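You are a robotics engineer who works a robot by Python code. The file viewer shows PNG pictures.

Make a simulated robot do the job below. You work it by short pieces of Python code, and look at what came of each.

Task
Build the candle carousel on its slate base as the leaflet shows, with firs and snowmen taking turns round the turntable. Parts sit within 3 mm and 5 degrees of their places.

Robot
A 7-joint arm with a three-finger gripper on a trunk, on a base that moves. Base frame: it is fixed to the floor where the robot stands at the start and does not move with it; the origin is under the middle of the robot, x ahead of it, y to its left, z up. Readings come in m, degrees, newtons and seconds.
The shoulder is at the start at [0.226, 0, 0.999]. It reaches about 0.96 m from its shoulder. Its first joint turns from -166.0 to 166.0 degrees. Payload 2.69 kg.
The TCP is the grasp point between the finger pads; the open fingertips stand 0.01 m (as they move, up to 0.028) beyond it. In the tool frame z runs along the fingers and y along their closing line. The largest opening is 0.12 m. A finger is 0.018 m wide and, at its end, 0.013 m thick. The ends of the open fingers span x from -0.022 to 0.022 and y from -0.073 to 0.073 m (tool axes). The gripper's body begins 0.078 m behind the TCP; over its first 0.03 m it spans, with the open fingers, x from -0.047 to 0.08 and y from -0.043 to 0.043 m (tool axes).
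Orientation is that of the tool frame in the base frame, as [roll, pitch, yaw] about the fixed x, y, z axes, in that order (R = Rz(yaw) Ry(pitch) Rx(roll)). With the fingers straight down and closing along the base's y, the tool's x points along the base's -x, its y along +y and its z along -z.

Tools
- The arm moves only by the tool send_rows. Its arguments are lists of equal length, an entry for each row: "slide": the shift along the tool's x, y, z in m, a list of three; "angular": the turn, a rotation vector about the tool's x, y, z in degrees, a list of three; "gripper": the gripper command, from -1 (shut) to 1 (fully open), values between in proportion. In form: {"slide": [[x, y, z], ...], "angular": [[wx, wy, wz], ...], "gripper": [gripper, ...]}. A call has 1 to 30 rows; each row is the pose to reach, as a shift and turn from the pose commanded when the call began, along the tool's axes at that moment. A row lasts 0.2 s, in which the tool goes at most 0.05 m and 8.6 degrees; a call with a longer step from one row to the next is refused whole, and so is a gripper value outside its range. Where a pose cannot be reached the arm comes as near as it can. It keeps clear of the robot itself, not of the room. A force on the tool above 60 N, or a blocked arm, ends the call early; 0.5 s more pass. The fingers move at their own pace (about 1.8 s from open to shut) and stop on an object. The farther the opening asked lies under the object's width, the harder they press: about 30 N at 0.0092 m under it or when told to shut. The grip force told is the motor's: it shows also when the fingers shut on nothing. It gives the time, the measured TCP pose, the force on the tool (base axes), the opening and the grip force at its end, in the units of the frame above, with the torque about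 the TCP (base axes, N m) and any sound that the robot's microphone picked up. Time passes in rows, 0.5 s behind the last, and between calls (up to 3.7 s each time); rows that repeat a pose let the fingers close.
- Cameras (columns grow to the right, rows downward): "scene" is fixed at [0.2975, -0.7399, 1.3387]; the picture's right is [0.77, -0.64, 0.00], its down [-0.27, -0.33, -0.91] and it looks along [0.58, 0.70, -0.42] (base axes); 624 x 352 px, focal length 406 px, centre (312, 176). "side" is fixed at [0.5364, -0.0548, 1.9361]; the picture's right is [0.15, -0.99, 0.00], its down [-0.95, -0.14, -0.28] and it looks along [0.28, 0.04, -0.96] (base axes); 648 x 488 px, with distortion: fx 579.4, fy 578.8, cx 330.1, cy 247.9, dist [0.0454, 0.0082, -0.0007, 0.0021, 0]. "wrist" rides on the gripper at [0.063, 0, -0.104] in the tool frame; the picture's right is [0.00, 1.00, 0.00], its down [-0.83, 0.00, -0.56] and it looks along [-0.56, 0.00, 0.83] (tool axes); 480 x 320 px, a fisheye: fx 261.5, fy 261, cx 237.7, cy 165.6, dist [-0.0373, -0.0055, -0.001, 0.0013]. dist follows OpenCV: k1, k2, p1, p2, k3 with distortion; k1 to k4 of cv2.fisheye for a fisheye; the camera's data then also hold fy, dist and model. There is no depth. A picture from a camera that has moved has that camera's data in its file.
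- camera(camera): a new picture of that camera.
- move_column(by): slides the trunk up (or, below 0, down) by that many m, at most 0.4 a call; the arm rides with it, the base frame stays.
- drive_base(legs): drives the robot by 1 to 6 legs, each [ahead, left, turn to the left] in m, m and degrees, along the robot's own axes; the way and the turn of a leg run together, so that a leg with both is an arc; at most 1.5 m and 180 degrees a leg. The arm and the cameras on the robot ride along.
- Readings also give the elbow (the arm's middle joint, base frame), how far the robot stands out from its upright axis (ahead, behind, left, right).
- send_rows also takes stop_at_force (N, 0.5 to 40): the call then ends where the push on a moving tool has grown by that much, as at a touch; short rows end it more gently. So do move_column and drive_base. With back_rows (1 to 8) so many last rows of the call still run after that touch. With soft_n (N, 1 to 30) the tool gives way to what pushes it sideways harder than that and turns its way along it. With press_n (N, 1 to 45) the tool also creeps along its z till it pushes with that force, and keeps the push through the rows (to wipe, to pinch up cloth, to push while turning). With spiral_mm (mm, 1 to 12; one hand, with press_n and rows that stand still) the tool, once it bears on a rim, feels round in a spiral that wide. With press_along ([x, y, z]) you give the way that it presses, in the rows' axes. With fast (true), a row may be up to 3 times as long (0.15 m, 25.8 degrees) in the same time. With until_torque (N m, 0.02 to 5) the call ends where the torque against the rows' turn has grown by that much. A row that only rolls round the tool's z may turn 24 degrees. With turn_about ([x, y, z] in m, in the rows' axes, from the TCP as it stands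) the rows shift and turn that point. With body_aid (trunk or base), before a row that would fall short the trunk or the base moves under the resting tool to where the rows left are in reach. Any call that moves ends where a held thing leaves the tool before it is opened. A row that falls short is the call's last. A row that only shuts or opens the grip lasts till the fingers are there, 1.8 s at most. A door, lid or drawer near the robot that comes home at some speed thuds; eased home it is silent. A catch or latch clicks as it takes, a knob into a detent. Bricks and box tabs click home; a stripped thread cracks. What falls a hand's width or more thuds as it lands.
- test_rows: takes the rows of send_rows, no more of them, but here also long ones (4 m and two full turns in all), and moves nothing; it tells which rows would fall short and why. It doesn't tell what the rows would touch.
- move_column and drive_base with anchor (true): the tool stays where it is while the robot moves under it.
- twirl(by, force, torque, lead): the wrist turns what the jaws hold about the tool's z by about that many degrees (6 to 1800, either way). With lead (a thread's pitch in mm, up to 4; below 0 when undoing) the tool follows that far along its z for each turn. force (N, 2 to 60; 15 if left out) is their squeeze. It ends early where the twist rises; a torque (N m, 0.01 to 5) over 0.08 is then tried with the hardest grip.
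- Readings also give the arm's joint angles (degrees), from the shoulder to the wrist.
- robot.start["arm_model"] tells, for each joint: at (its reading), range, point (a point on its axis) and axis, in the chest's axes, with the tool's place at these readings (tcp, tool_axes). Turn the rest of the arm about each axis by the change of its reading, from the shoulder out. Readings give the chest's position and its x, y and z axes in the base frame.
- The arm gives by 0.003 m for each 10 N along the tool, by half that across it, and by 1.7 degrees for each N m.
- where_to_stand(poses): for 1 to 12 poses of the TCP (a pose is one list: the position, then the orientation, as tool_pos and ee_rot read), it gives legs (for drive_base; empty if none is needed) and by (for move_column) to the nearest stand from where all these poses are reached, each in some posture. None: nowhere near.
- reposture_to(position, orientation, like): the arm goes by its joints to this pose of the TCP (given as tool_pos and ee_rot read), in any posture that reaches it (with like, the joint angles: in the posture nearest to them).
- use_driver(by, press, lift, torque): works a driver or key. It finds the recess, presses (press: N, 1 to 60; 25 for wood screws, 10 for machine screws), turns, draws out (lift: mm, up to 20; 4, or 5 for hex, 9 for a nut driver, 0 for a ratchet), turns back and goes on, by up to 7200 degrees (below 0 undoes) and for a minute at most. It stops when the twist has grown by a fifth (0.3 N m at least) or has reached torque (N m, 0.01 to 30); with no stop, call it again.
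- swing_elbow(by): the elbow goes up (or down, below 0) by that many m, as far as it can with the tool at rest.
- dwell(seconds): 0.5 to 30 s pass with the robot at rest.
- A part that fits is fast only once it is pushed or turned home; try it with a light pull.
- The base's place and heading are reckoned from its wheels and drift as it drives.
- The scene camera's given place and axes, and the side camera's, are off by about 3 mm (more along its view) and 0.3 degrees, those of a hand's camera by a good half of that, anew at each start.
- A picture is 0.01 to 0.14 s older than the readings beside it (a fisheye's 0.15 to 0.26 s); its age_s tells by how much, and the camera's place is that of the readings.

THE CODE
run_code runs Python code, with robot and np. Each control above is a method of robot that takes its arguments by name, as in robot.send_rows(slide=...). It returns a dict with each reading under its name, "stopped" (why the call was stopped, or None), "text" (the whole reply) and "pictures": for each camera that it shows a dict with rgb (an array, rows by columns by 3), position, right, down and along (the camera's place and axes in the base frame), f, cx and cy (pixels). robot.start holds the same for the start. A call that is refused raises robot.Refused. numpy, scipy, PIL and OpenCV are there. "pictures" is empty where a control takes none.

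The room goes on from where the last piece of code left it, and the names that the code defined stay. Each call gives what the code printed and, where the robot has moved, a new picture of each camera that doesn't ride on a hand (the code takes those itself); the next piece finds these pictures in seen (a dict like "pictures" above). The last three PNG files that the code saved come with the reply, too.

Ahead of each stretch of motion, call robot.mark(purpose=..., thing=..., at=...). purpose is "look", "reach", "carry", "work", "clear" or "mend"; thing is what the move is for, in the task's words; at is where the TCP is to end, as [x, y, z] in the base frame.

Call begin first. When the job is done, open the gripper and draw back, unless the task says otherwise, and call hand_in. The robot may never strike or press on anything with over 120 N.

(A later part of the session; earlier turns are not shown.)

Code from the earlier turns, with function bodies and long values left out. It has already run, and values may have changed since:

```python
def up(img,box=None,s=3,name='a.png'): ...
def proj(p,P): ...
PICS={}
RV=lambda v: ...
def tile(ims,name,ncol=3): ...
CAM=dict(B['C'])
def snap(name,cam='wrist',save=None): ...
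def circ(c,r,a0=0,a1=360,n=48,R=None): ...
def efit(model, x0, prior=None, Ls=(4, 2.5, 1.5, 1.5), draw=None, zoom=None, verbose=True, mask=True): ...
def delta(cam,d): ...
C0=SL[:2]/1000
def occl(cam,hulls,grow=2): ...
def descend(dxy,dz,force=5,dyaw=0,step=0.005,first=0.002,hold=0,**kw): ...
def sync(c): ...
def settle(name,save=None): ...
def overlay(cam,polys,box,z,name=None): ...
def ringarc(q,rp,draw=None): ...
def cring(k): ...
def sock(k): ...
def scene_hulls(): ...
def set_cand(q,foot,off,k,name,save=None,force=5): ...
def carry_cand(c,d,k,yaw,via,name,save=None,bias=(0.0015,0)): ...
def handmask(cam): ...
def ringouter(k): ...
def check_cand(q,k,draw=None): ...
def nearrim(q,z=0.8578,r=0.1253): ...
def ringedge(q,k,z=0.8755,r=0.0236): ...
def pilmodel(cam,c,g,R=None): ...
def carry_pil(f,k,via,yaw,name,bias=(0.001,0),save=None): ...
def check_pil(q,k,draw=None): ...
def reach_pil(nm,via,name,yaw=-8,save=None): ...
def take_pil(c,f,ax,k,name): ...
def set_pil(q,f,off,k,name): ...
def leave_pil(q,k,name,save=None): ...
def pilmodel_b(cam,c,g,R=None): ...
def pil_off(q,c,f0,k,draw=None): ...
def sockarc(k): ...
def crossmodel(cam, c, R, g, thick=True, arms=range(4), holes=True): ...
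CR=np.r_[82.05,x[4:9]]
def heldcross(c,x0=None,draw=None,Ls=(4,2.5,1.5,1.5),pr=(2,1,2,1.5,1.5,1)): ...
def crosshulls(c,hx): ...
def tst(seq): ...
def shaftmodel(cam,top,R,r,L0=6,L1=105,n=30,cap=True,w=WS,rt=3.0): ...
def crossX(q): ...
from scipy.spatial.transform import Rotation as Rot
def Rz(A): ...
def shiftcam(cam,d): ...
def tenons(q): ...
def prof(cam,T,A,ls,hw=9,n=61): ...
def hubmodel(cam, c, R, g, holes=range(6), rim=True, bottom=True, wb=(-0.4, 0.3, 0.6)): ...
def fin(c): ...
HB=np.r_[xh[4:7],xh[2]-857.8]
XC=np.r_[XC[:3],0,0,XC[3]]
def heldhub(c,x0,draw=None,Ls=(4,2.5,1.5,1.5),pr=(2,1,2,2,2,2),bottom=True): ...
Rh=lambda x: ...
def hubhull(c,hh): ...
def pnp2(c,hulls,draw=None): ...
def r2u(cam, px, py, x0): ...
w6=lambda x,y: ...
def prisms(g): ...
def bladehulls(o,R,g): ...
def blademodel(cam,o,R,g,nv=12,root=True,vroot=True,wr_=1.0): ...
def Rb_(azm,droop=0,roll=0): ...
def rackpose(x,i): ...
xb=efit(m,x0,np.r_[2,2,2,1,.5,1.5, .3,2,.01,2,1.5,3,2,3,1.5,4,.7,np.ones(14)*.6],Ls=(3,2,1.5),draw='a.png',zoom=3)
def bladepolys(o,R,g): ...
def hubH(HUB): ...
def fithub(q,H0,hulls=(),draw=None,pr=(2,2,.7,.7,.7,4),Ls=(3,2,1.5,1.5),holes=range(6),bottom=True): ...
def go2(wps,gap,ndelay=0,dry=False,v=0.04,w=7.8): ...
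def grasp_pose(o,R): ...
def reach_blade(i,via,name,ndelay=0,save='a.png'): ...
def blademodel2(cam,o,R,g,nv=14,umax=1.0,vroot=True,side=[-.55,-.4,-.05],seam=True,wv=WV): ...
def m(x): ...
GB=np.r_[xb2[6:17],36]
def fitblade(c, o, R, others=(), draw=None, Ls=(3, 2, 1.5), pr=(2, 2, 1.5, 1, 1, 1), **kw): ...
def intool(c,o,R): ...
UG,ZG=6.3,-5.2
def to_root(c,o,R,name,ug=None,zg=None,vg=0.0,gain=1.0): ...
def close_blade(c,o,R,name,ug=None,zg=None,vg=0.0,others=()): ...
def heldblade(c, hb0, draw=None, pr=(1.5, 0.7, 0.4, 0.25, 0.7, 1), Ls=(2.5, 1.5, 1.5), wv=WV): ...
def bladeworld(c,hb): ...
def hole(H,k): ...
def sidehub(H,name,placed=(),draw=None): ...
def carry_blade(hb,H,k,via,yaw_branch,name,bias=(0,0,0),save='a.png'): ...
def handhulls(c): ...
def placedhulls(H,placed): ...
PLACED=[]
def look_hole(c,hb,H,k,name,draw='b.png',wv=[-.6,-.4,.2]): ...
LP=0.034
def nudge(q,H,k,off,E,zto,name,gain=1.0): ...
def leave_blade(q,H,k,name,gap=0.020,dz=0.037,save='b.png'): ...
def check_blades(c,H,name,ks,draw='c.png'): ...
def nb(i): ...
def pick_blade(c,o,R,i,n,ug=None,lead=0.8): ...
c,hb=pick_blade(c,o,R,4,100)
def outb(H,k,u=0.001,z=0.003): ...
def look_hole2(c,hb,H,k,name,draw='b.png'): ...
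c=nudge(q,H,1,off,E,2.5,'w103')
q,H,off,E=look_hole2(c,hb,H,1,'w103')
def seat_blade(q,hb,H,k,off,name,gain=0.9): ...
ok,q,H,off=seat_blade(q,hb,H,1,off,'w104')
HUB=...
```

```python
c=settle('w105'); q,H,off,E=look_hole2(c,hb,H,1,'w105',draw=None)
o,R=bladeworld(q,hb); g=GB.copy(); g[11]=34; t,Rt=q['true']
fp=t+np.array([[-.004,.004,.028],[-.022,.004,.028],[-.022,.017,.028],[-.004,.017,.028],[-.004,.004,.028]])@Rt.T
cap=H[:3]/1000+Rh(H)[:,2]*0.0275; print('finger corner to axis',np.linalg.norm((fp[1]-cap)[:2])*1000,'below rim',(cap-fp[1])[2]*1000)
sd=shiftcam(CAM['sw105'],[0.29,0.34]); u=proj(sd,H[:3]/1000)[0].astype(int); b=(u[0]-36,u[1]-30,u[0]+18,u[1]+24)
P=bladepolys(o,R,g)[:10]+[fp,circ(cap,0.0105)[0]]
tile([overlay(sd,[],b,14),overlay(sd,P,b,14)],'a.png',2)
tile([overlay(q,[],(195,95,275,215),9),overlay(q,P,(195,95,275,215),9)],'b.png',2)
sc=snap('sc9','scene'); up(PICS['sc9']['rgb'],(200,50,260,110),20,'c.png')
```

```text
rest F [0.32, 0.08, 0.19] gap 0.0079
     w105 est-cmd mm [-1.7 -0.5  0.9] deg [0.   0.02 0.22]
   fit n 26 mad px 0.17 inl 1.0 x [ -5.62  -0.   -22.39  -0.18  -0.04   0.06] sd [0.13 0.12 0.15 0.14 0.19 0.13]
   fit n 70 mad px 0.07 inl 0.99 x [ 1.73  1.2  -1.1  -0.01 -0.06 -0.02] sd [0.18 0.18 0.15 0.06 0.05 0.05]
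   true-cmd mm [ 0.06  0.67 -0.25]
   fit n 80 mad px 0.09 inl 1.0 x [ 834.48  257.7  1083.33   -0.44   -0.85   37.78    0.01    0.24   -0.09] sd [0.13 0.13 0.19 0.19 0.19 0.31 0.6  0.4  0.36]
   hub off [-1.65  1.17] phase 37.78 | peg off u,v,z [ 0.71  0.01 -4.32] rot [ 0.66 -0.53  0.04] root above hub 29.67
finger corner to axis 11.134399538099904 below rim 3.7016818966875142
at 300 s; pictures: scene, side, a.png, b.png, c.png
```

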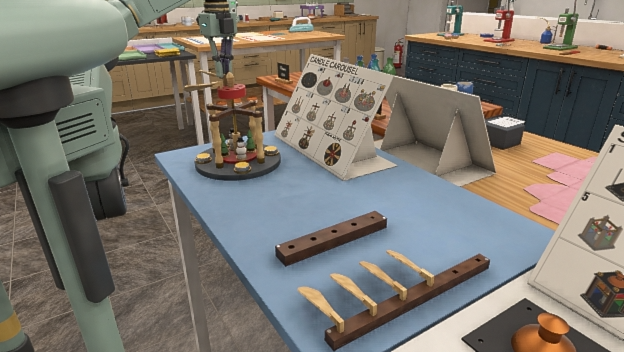

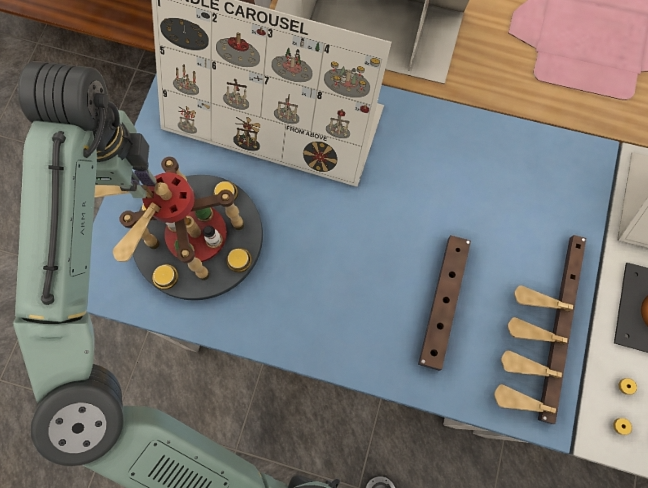

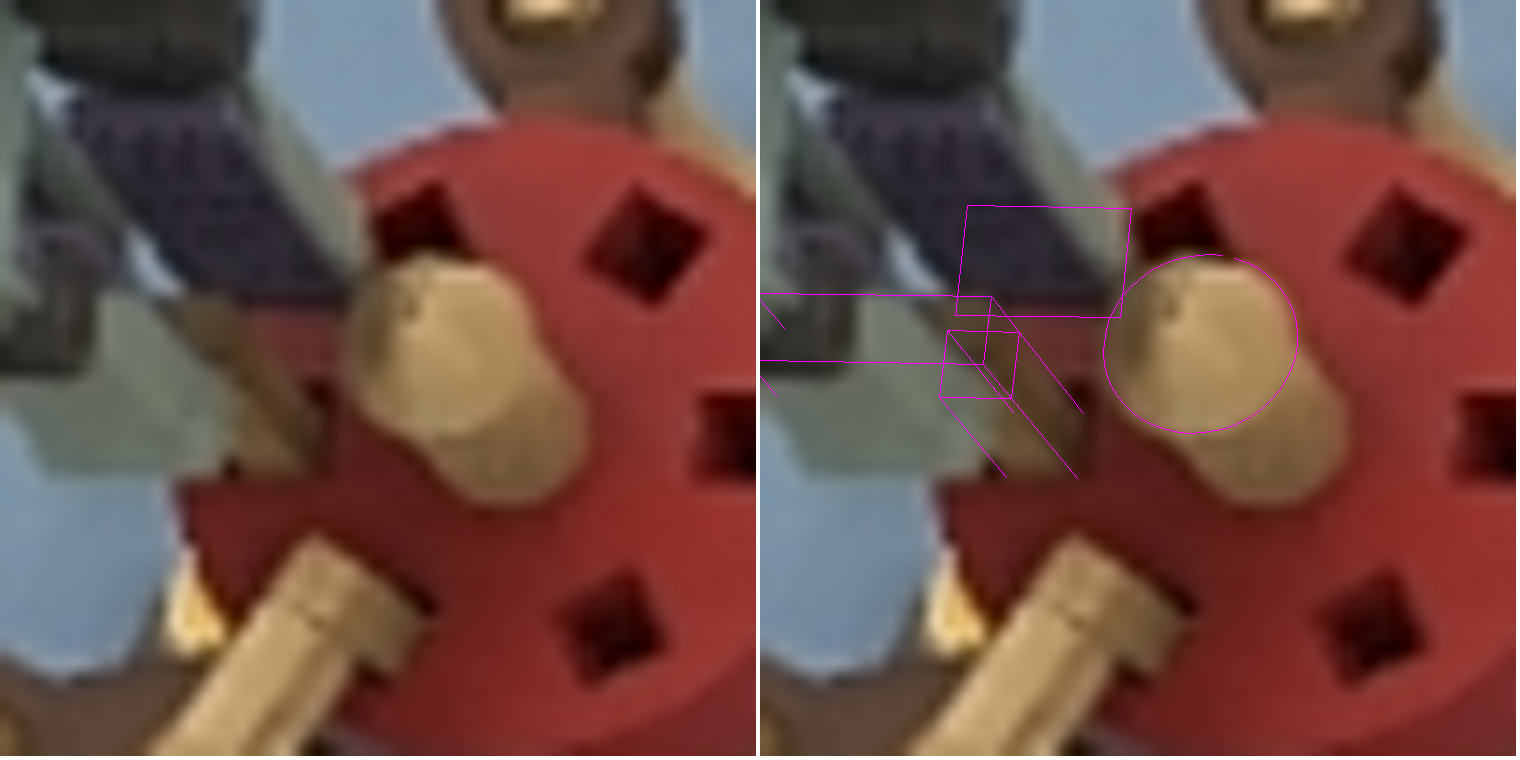

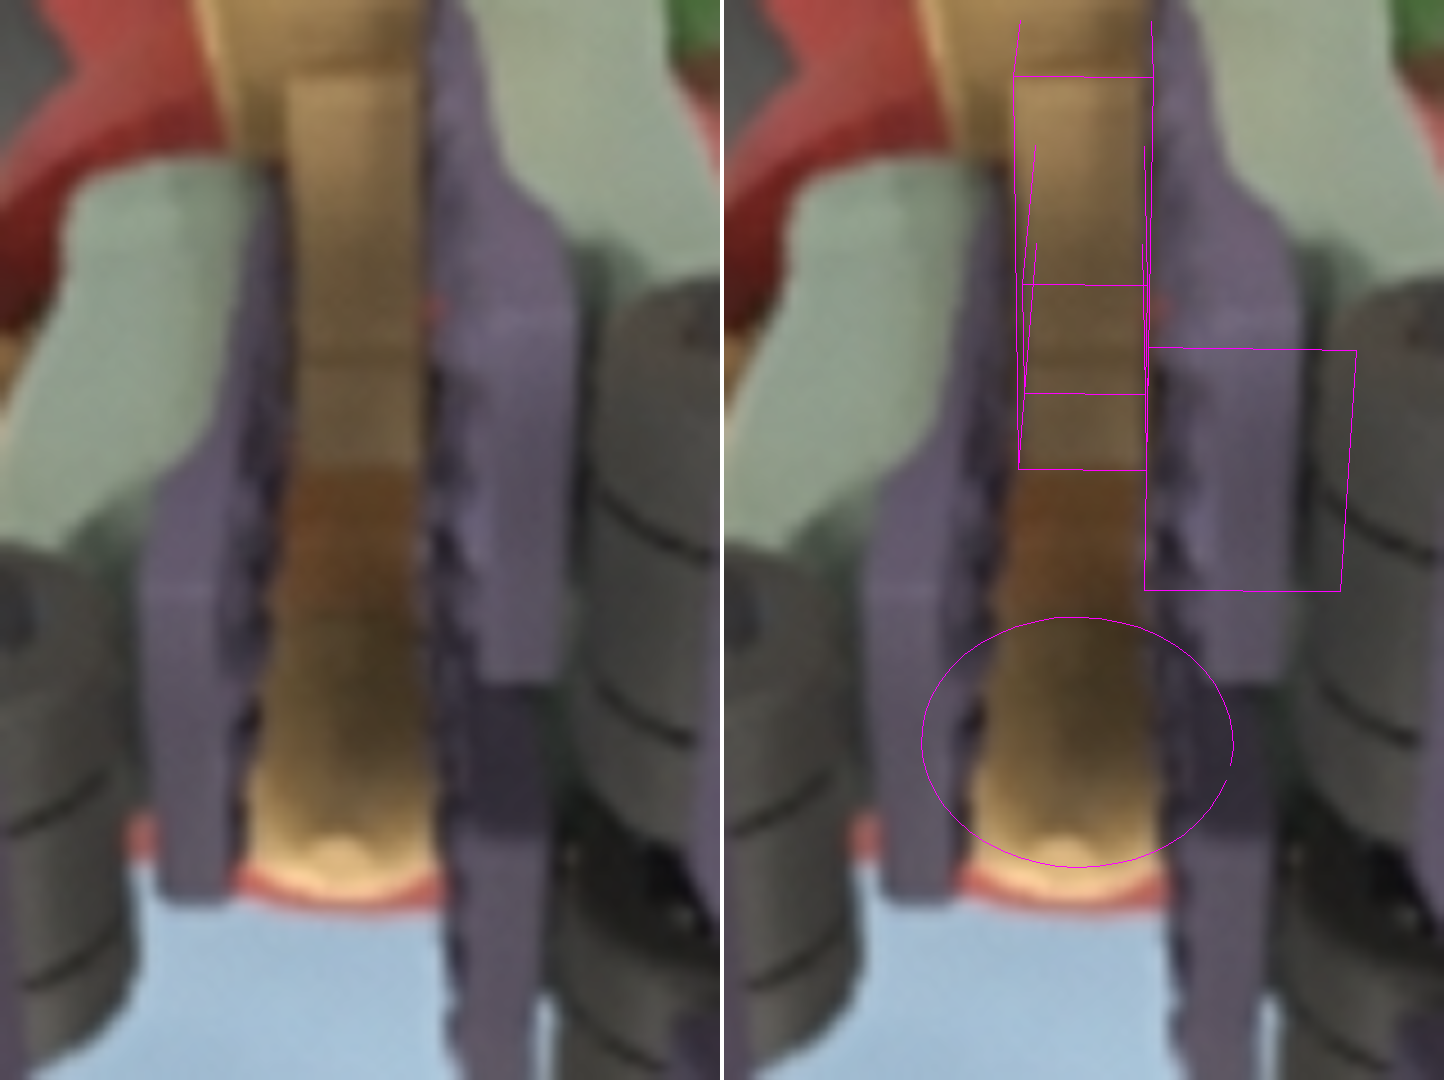

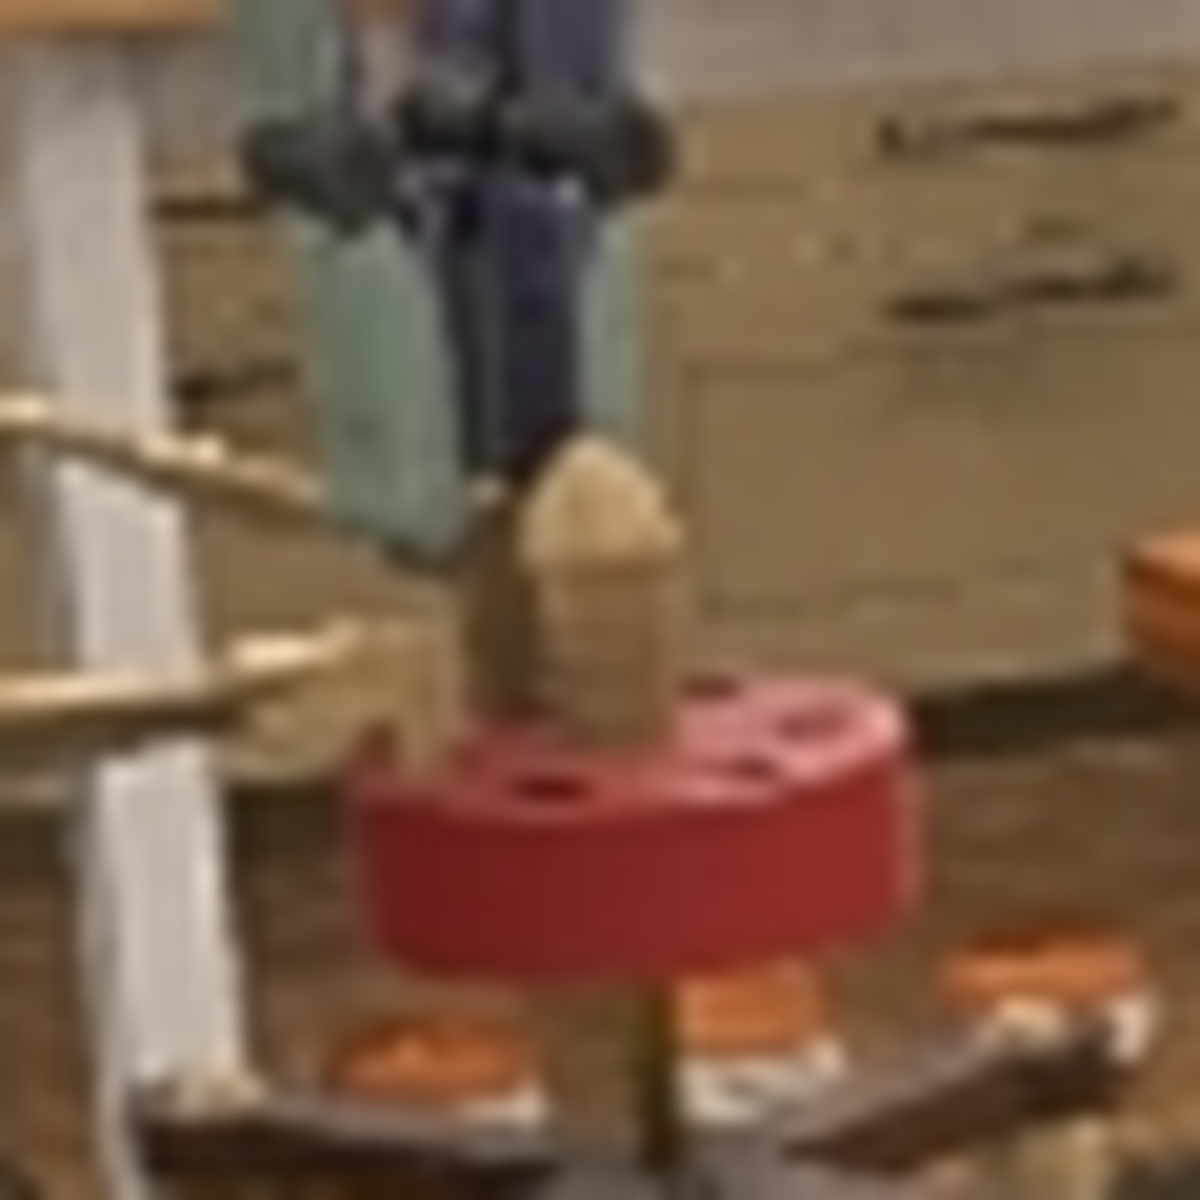

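```python
def capmodel(cam,c,R,g,hw=45,n=16):
    # far outline of the acorn's cap: a ring (r,z) seen against what lies behind it
    r2,z2=g; d=R.T@(c-cam['position']); a=np.degrees(np.arctan2(d[1],d[0]))
    return [(cam,circ(c+R[:,2]*z2/1000,r2/1000,a-hw,a+hw,n=n,R=R),[-.1,-.7,-.3])]
q91=CAM['w91']; H91=np.r_[836.98,257.36,1083.09,-0.17,0.27,36.9]
H98=np.r_[834.56,257.71,1083.24,-0.32,-0.47,37.67]
CAPG=efit(lambda g:capmodel(q91,H91[:3]/1000,Rh(H91),g,55),[7,36],np.array([2,3.]),draw='a.png')
def m(x):
    return capmodel(q,H[:3]/1000+np.r_[x,0]/1000,Rh(H),CAPG,40)
p,Rk=hole(H,1)
x=efit(m,[0,0],np.array([1,1.]),Ls=(2,1.5,1.2),draw='b.png',mask=False); print('cap shift u,v',Rk[:2,:2].T@x)
# the same for the seated first blade
q7=CAM['w97']; H7=np.r_[836.75,256.37,1083.11,-0.22,0.32,38.03]
x=efit(lambda x:capmodel(q7,H7[:3]/1000+np.r_[x,0]/1000,Rh(H7),CAPG,35),[0,0],np.array([1,1.]),Ls=(2,1.5,1.2),draw='c.png',mask=False); print('first blade: cap shift u,v',hole(H7,2)[1][:2,:2].T@x)
```

```text
fit n 16 mad px 0.04 inl 1.0 x [ 8.04 34.15] sd [0.33 0.6 ]
   fit n 16 mad px 0.08 inl 1.0 x [-0.39  0.21] sd [0.15 0.07]
cap shift u,v [0.2567 0.3589]
   fit n 9 mad px 0.16 inl 1.0 x [-0.34  0.87] sd [0.09 0.38]
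first blade: cap shift u,v [ 0.6415 -0.68  ]
at 300 s; pictures: a.png, b.png, c.png
```

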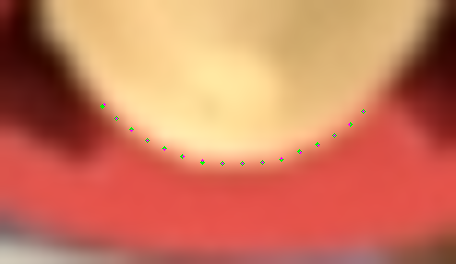

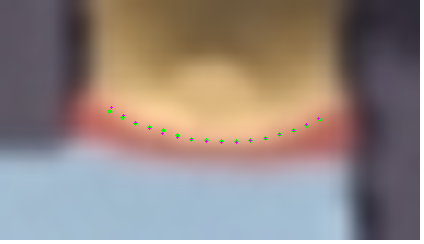

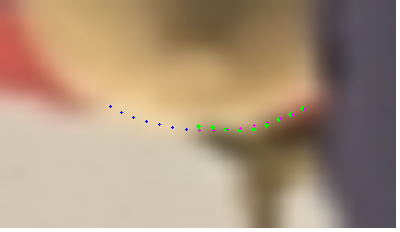

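```python
sync(q); d=Rk@np.array([-0.4,0.45,0])/1000
descend(d[:2],0.0155,force=4.5,step=0.0015,first=-0.0003)
c=settle('w106'); q,H,off,E=look_hole2(c,hb,H,1,'w106',draw=None)
```

```text
t 302.7 stop stopped in row 12: the force on the tool changed by as much as was asked; the commanded pose now lies on the row's line, as far along as the tool got p [0.8273, 0.2874, 1.1239] rot [-180.0, -0.2, 97.8] F [0.7, 0.4, 1.4] M [-0.03, -0.02, -0.01] gap 0.0079 gf 30.5 q [-50.8, 118.4, 77.0, 67.9, -113.1, -111.3, 82.9] chest z 1.0372
    joints allow a turn about the tool's z of: [90.0, -250.0] | stopped in row 12: the force on the tool changed by as much as was asked; the commanded pose now lies on the row's line, as far along as the tool got
    meas-cmd mm [-2.4 -2.   4.2] deg [0.07 0.01 0.1 ]
    rest F [0.06, -0.05, 0.26] gap 0.0079
     w106 est-cmd mm [-2.4 -1.2  0.2] deg [0.01 0.02 0.21]
   fit n 26 mad px 0.12 inl 1.0 x [ -5.68  -0.08 -22.37  -0.19  -0.03   0.13] sd [0.12 0.12 0.15 0.14 0.18 0.13]
   fit n 70 mad px 0.13 inl 0.97 x [ 2.51  1.11 -0.69  0.    0.07 -0.08] sd [0.17 0.17 0.15 0.06 0.05 0.05]
   true-cmd mm [ 0.1  -0.12 -0.54]
   fit n 78 mad px 0.12 inl 1.0 x [ 833.27  257.69 1083.29   -0.46   -0.93   38.55    0.38   -0.27    0.03] sd [0.13 0.13 0.2  0.19 0.19 0.31 0.45 0.53 0.4 ]
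   hub off [-2.86  1.17] phase 38.55 | peg off u,v,z [ -0.15  -1.2  -16.07] rot [ 0.87 -0.61 -0.8 ] root above hub 17.93
at 303 s; pictures: scene, side
```

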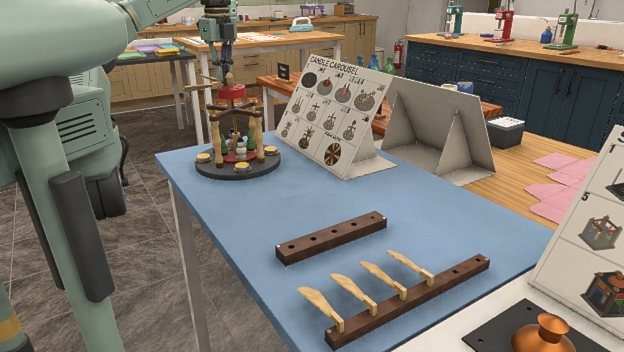

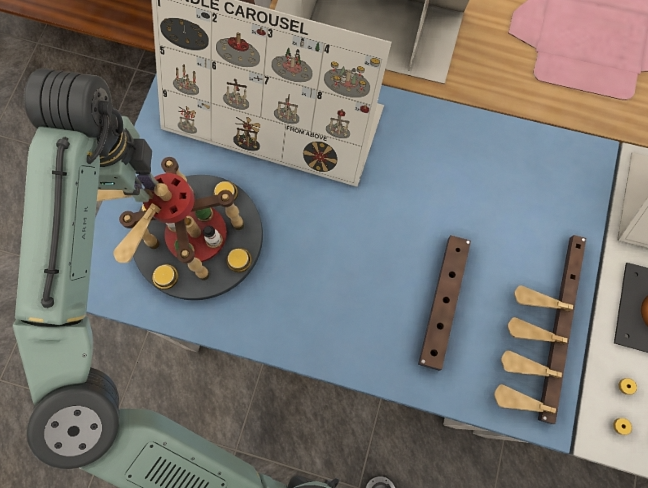

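```python
HUB=leave_blade(q,H,1,'w107')
def check_cross(sdname):
    sd=shiftcam(CAM[sdname],[0.29,0.34]); hl=hubH(HUB)+placedhulls(HUB,PLACED)+handhulls(CAM[[k for k in CAM if k[0]=='w'][-1]]); sd['occ']=occl(sd,hl,1)
    x=efit(lambda x:crossmodel(sd,np.r_[x[:2],XC[2]]/1000,RV([0,0,x[2]]),CR,holes=False),np.r_[XC[:2],XC[5]],np.array([2,2,1.]),Ls=(2,1.5,1.2),verbose=False); print('   cross off',np.round(x[:2]-C0*1000,2),round(x[2],2)); return x
xx=check_cross('sw107')
```

```text
t 304.8 stop None p [0.8282, 0.2875, 1.1597] rot [180.0, -0.1, 97.4] F [0.1, 0.1, 0.9] M [-0.04, -0.03, 0.02] gap 0.0206 gf 0.1 q [-47.7, 120.7, 75.9, 60.9, -112.3, -115.6, 85.8] chest z 1.0372
    joints allow a turn about the tool's z of: [80.0, -260.0]
    meas-cmd mm [-2.  -1.5 -0.6] deg [-0.03 -0.   -0.3 ]
    rest F [0.17, 0.4, 0.08] gap 0.0206
     w107 est-cmd mm [-2.3 -1.1 -0.1] deg [-0.03  0.01 -0.13]
   fit n 73 mad px 0.11 inl 1.0 x [ 0.97  1.4  -0.03 -0.   -0.02 -0.01] sd [0.19 0.2  0.17 0.06 0.05 0.05]
   true-cmd mm [-1.38  0.26 -0.14]
   fit n 105 mad px 0.09 inl 0.99 x [ 834.44  258.05 1083.47   -1.1    -1.2    38.31] sd [0.1  0.09 0.12 0.27 0.31 0.27]
   hub off [-1.69  1.53] tilt [-1.1 -1.2] phase 38.31
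   blade 1 off u,v,z [ 1.67 -0.55  0.58] roll,droop,yaw [-0.3   3.93 -0.16]
   cross off [-0.41  0.57] 22.06
at 305 s; pictures: scene, side, b.png, c.png
```

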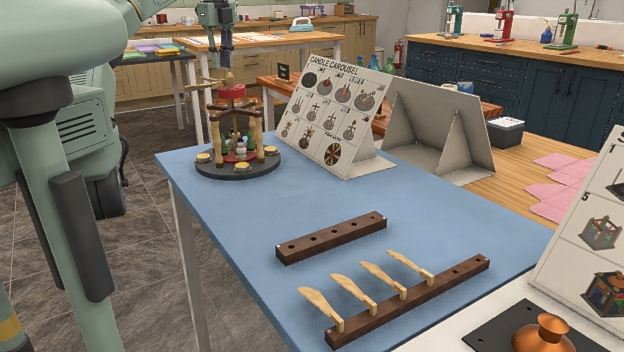

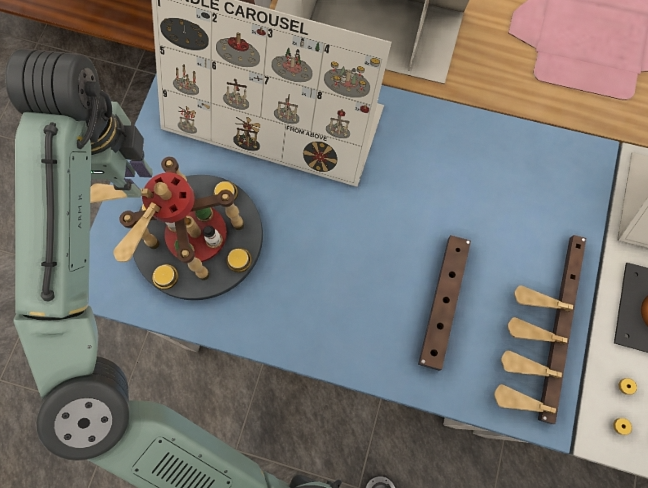

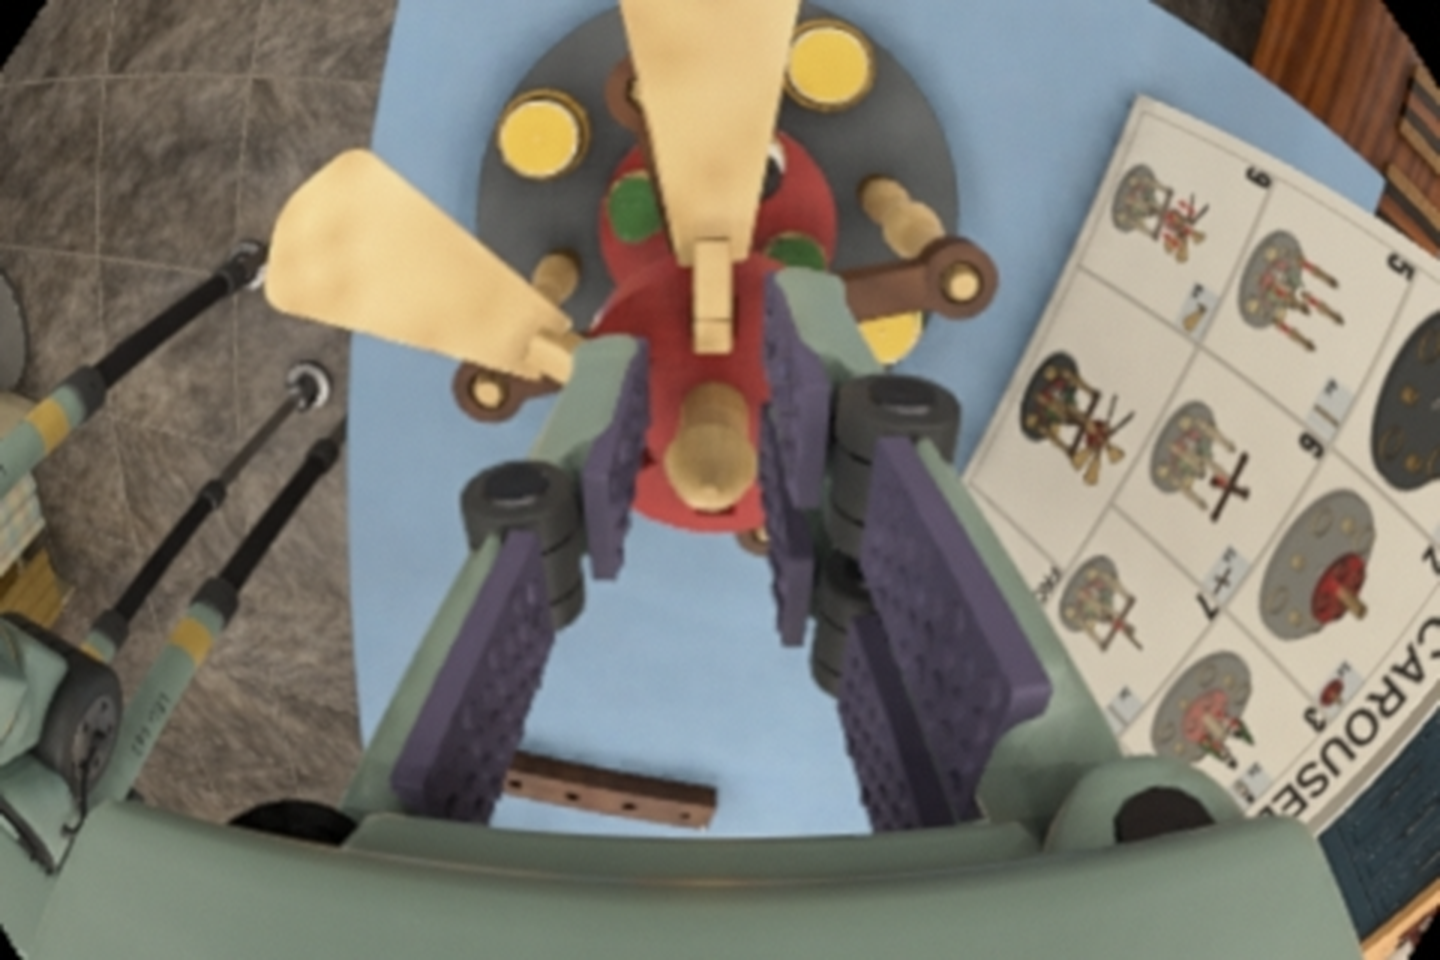

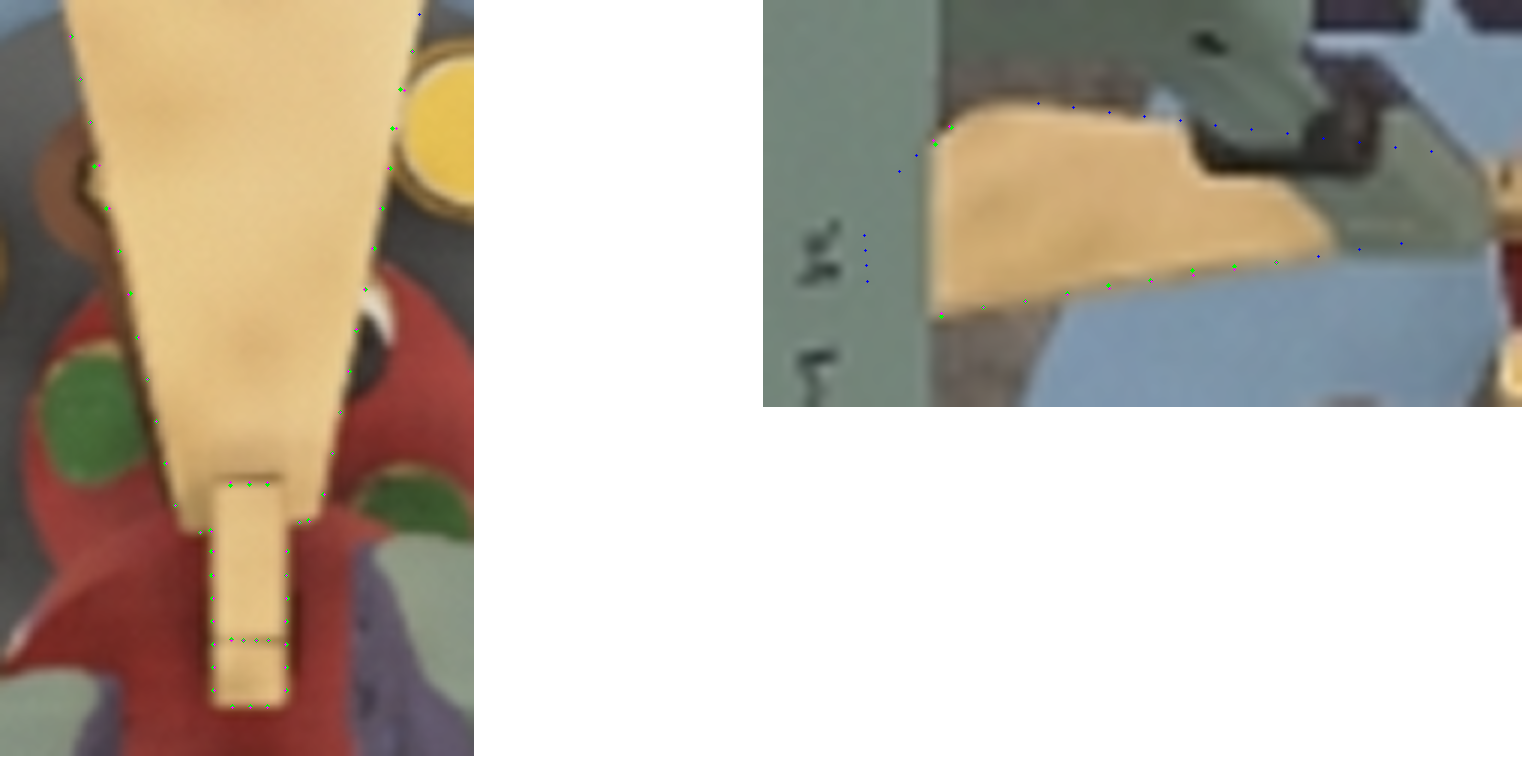

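```python
c=reach_blade(3,[([0.855,0.22,1.163],-85,0),([0.85,0.05,1.16],-89,0),([0.81,-0.22,1.11],-95,-1)],'w108')
o,R=rackpose(xb,3); o,R=fitblade(c,o,R,others=nb(3),Ls=(8,4,2,1.5),pr=(3,3,1.5,.5,.7,.7)); B,E=intool(c,o,R)
assert abs(B[0]-UG)<6 and abs(B[1])<6 and abs(E).max()<1.5
c,hb=pick_blade(c,o,R,3,109,lead=0.3)
Hs=sidehub(HUB,'sd8',PLACED); print(Hs-HUB)
```

```text
t 311.0 stop None p [0.794, -0.4396, 0.9306] rot [-179.9, 2.1, 82.7] F [0.1, -0.1, -0.3] M [-0.01, -0.01, -0.03] gap 0.0242 gf 0.0 q [24.7, 105.4, 87.5, 86.0, -105.7, -91.4, 11.4] chest z 1.0376
    joints allow a turn about the tool's z of: [160.0, -190.0]
    meas-cmd mm [-3.6 -0.6  0.8] deg [0.01 0.1  0.02]
    rest F [-0.09, -0.06, -0.17] gap 0.0242
     w108 est-cmd mm [-3.6 -0.5  0.8] deg [-0.02  0.1   0.04]
   fit n 161 mad px 0.1 inl 1.0 x [-1.1   1.28  0.4   0.23  0.28  0.01] sd [0.05 0.1  0.18 0.08 0.11 0.05]
   TCP in blade frame u,v,tip z [3.67 2.35 6.18] rot [-0.14 -0.25  0.03]
   TCP in blade frame u,v,tip z [3.67 2.35 6.18] rot [-0.14 -0.25  0.03]
   TCP in blade frame u,v,tip z [3.67 2.35 6.18] rot [-0.14 -0.25  0.03]
t 312.6 stop None p [0.7969, -0.4382, 0.9202] rot [-179.8, 2.2, 82.6] F [0.5, 0.2, 0.6] M [-0.02, 0.01, 0.01] gap 0.0242 gf 0.0 q [24.3, 104.5, 88.0, 86.7, -104.8, -90.7, 11.3] chest z 1.0376
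    joints allow a turn about the tool's z of: [160.0, -190.0]
    meas-cmd mm [ 0.3 -0.8  1. ] deg [-0.08  0.21 -0.05]
    rest F [-0.34, -0.19, 0.0] gap 0.0242
     w109 est-cmd mm [-0.8 -0.7  0.6] deg [-0.04  0.1  -0.02]
   fit n 165 mad px 0.13 inl 0.96 x [ 0.13 -0.91  0.41 -0.03 -0.   -0.12] sd [0.05 0.1  0.17 0.07 0.1  0.04]
   TCP in blade frame u,v,tip z [ 6.7   0.98 -5.01] rot [-0.1  -0.24  0.06]
   TCP in blade frame u,v,tip z [ 6.7   0.98 -5.01] rot [-0.1  -0.24  0.06]
t 314.6 stop None p [0.7968, -0.4383, 0.9203] rot [-179.9, 2.2, 82.5] F [-0.3, 0.6, -0.1] M [0.0, 0.0, 0.0] gap 0.0079 gf 29.6 q [24.3, 104.5, 88.0, 86.7, -104.8, -90.7, 11.3] chest z 1.0376
    mean force: [-0.16, 0.11, 0.02] | joints allow a turn about the tool's z of: [160.0, -190.0]
    meas-cmd mm [0.1 0.3 0.7] deg [-0.09  0.11 -0.15]
     w110 est-cmd mm [-1.   0.5  0.2] deg [-0.04  0.1  -0.03]
   fit n 32 mad px 0.09 inl 0.97 x [-0.98  0.09 -0.01 -0.86 -1.43 -0.21] sd [0.15 0.26 0.45 0.65 0.61 0.14]
   TCP in blade frame u,v,tip z [ 7.29 -0.27 -5.12] rot [0.76 1.2  0.26]
   TCP in blade frame u,v,tip z [ 7.29 -0.27 -5.12] rot [0.76 1.2  0.26]
   fit n 28 mad px 0.23 inl 0.86 x [ -7.01   0.02 -22.73  -0.19  -0.08  -0.33] sd [0.18 0.14 0.24 0.14 0.19 0.15]
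   fit n 96 mad px 0.07 inl 0.98 x [ 834.43  258.16 1083.47   -1.14   -1.2    38.24] sd [0.11 0.1  0.1  0.1  0.1  0.29]
[-0.015   0.1066 -0.0049 -0.0342 -0.0006 -0.0705]
at 315 s; pictures: scene, side, b.png, a.png
```

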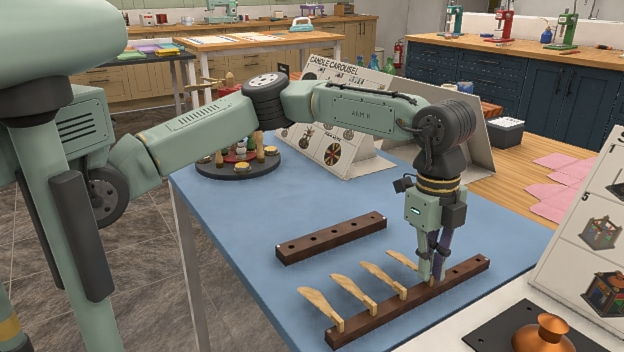

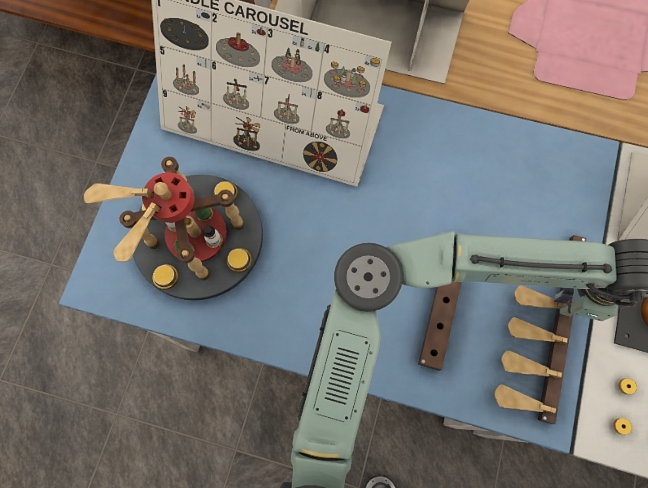

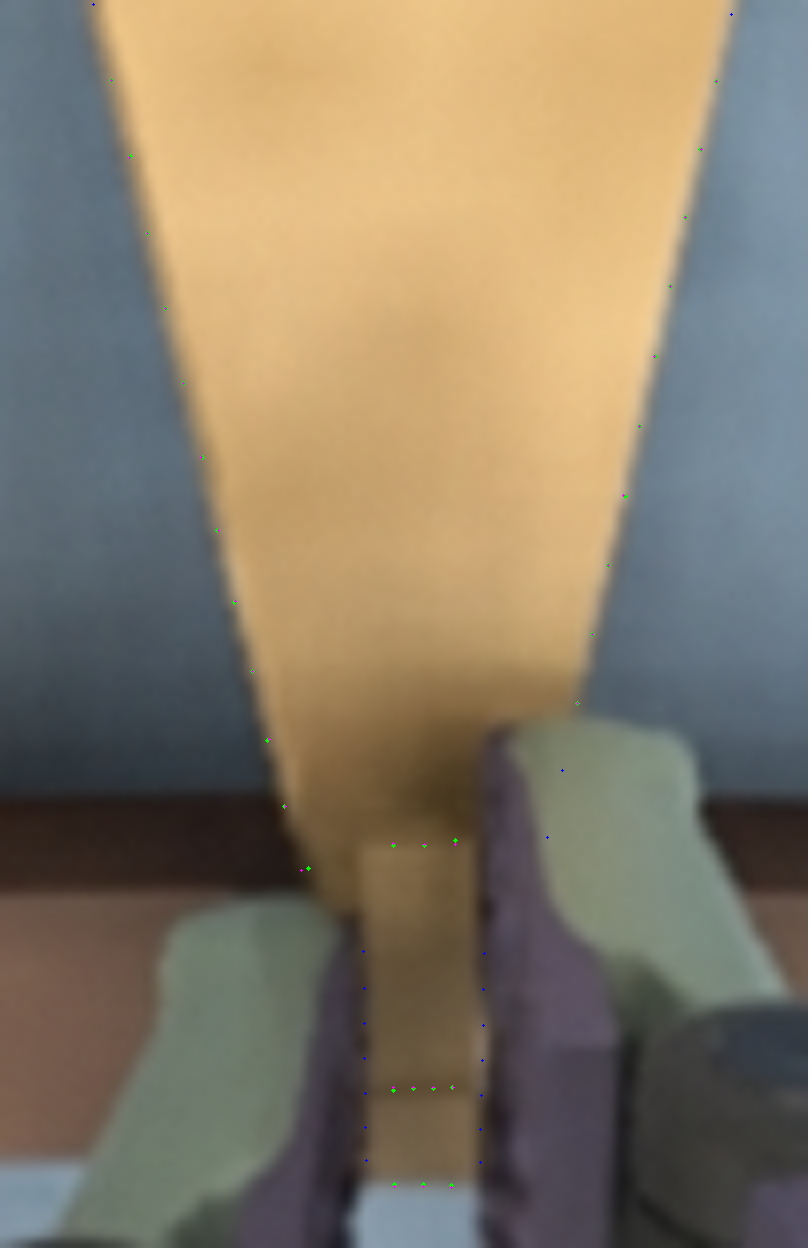

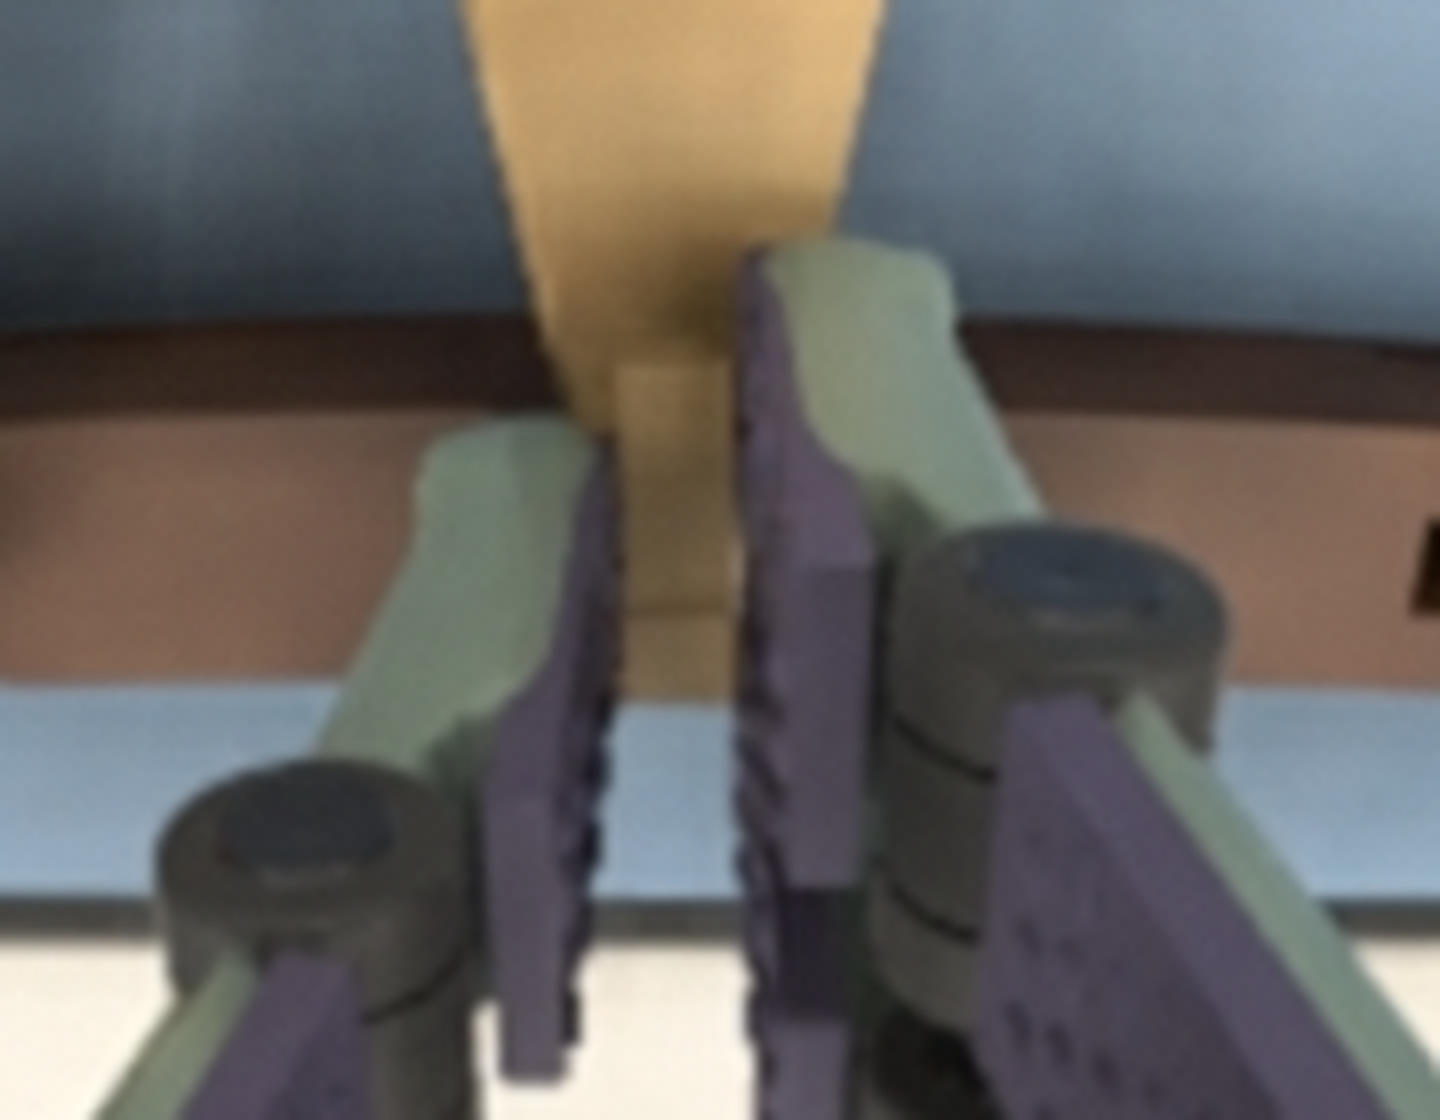

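```python
hb=heldblade(c,np.r_[-7.2,0.05,-22.8,0,-0.6,0],pr=(1,.7,.25,.3,1.0,1),Ls=(2.5,1.5,1.5))
def outb(H,k,u=0.001,z=0.003,arr=(0.003,0.002)): return -(hole(H,k)[1][:,0]*u+hole(H,k)[1][:,1]*-0.0006+[0,0,z])+np.r_[arr,0]
c=carry_blade(hb,HUB,0,[([0.80,-0.32,1.06],-104),([0.86,0.0,1.155],-128),([0.872,0.21,1.158],None)],-143,'w111',bias=outb(HUB,0))
q,H,off,E=look_hole2(c,hb,HUB,0,'w111')
```

```text
fit n 28 mad px 0.09 inl 0.96 x [ -6.61  -0.06 -22.79  -0.12  -1.87  -0.32] sd [0.16 0.13 0.24 0.28 0.39 0.13]
[0.8588 0.277  1.1472] -141.36951950203914 -1.8726642071994932 24
t 319.8 stop None p [0.8621, 0.277, 1.1451] rot [179.9, 1.7, 38.4] F [-0.5, -0.7, 0.0] M [0.01, 0.03, 0.0] gap 0.0079 gf 30.2 q [-40.5, 121.9, 83.7, 53.8, -114.8, -114.1, 146.7] chest z 1.0351
    joints allow a turn about the tool's z of: [20.0, -320.0]
    meas-cmd mm [ 3.3 -0.  -2.1] deg [ 0.03 -0.2  -0.23]
    rest F [-0.05, 0.17, 0.22] gap 0.0079
     w111 est-cmd mm [ 2.5 -0.1 -1.4] deg [-0.03 -0.24 -0.16]
   fit n 24 mad px 0.1 inl 0.92 x [ -6.41  -0.02 -22.75  -0.16  -1.9   -0.18] sd [0.12 0.14 0.15 0.14 0.18 0.16]
   fit n 67 mad px 0.13 inl 0.93 x [ 2.7   0.99 -0.26 -0.15 -0.06 -0.1 ] sd [0.17 0.26 0.2  0.06 0.06 0.05]
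   true-cmd mm [ 5.19  0.85 -1.61]
   fit n 85 mad px 0.1 inl 0.99 x [ 834.52  258.11 1083.42   -1.18   -1.23   38.     -0.47    0.25    0.14] sd [0.12 0.11 0.19 0.18 0.19 0.31 0.38 0.29 0.36]
   hub off [-1.61  1.58] phase 38.0 | peg off u,v,z [ 1.86 -2.76  5.5 ] rot [1.22 0.11 0.05] root above hub 39.49
at 320 s; pictures: scene, side, a.png, b.png
```

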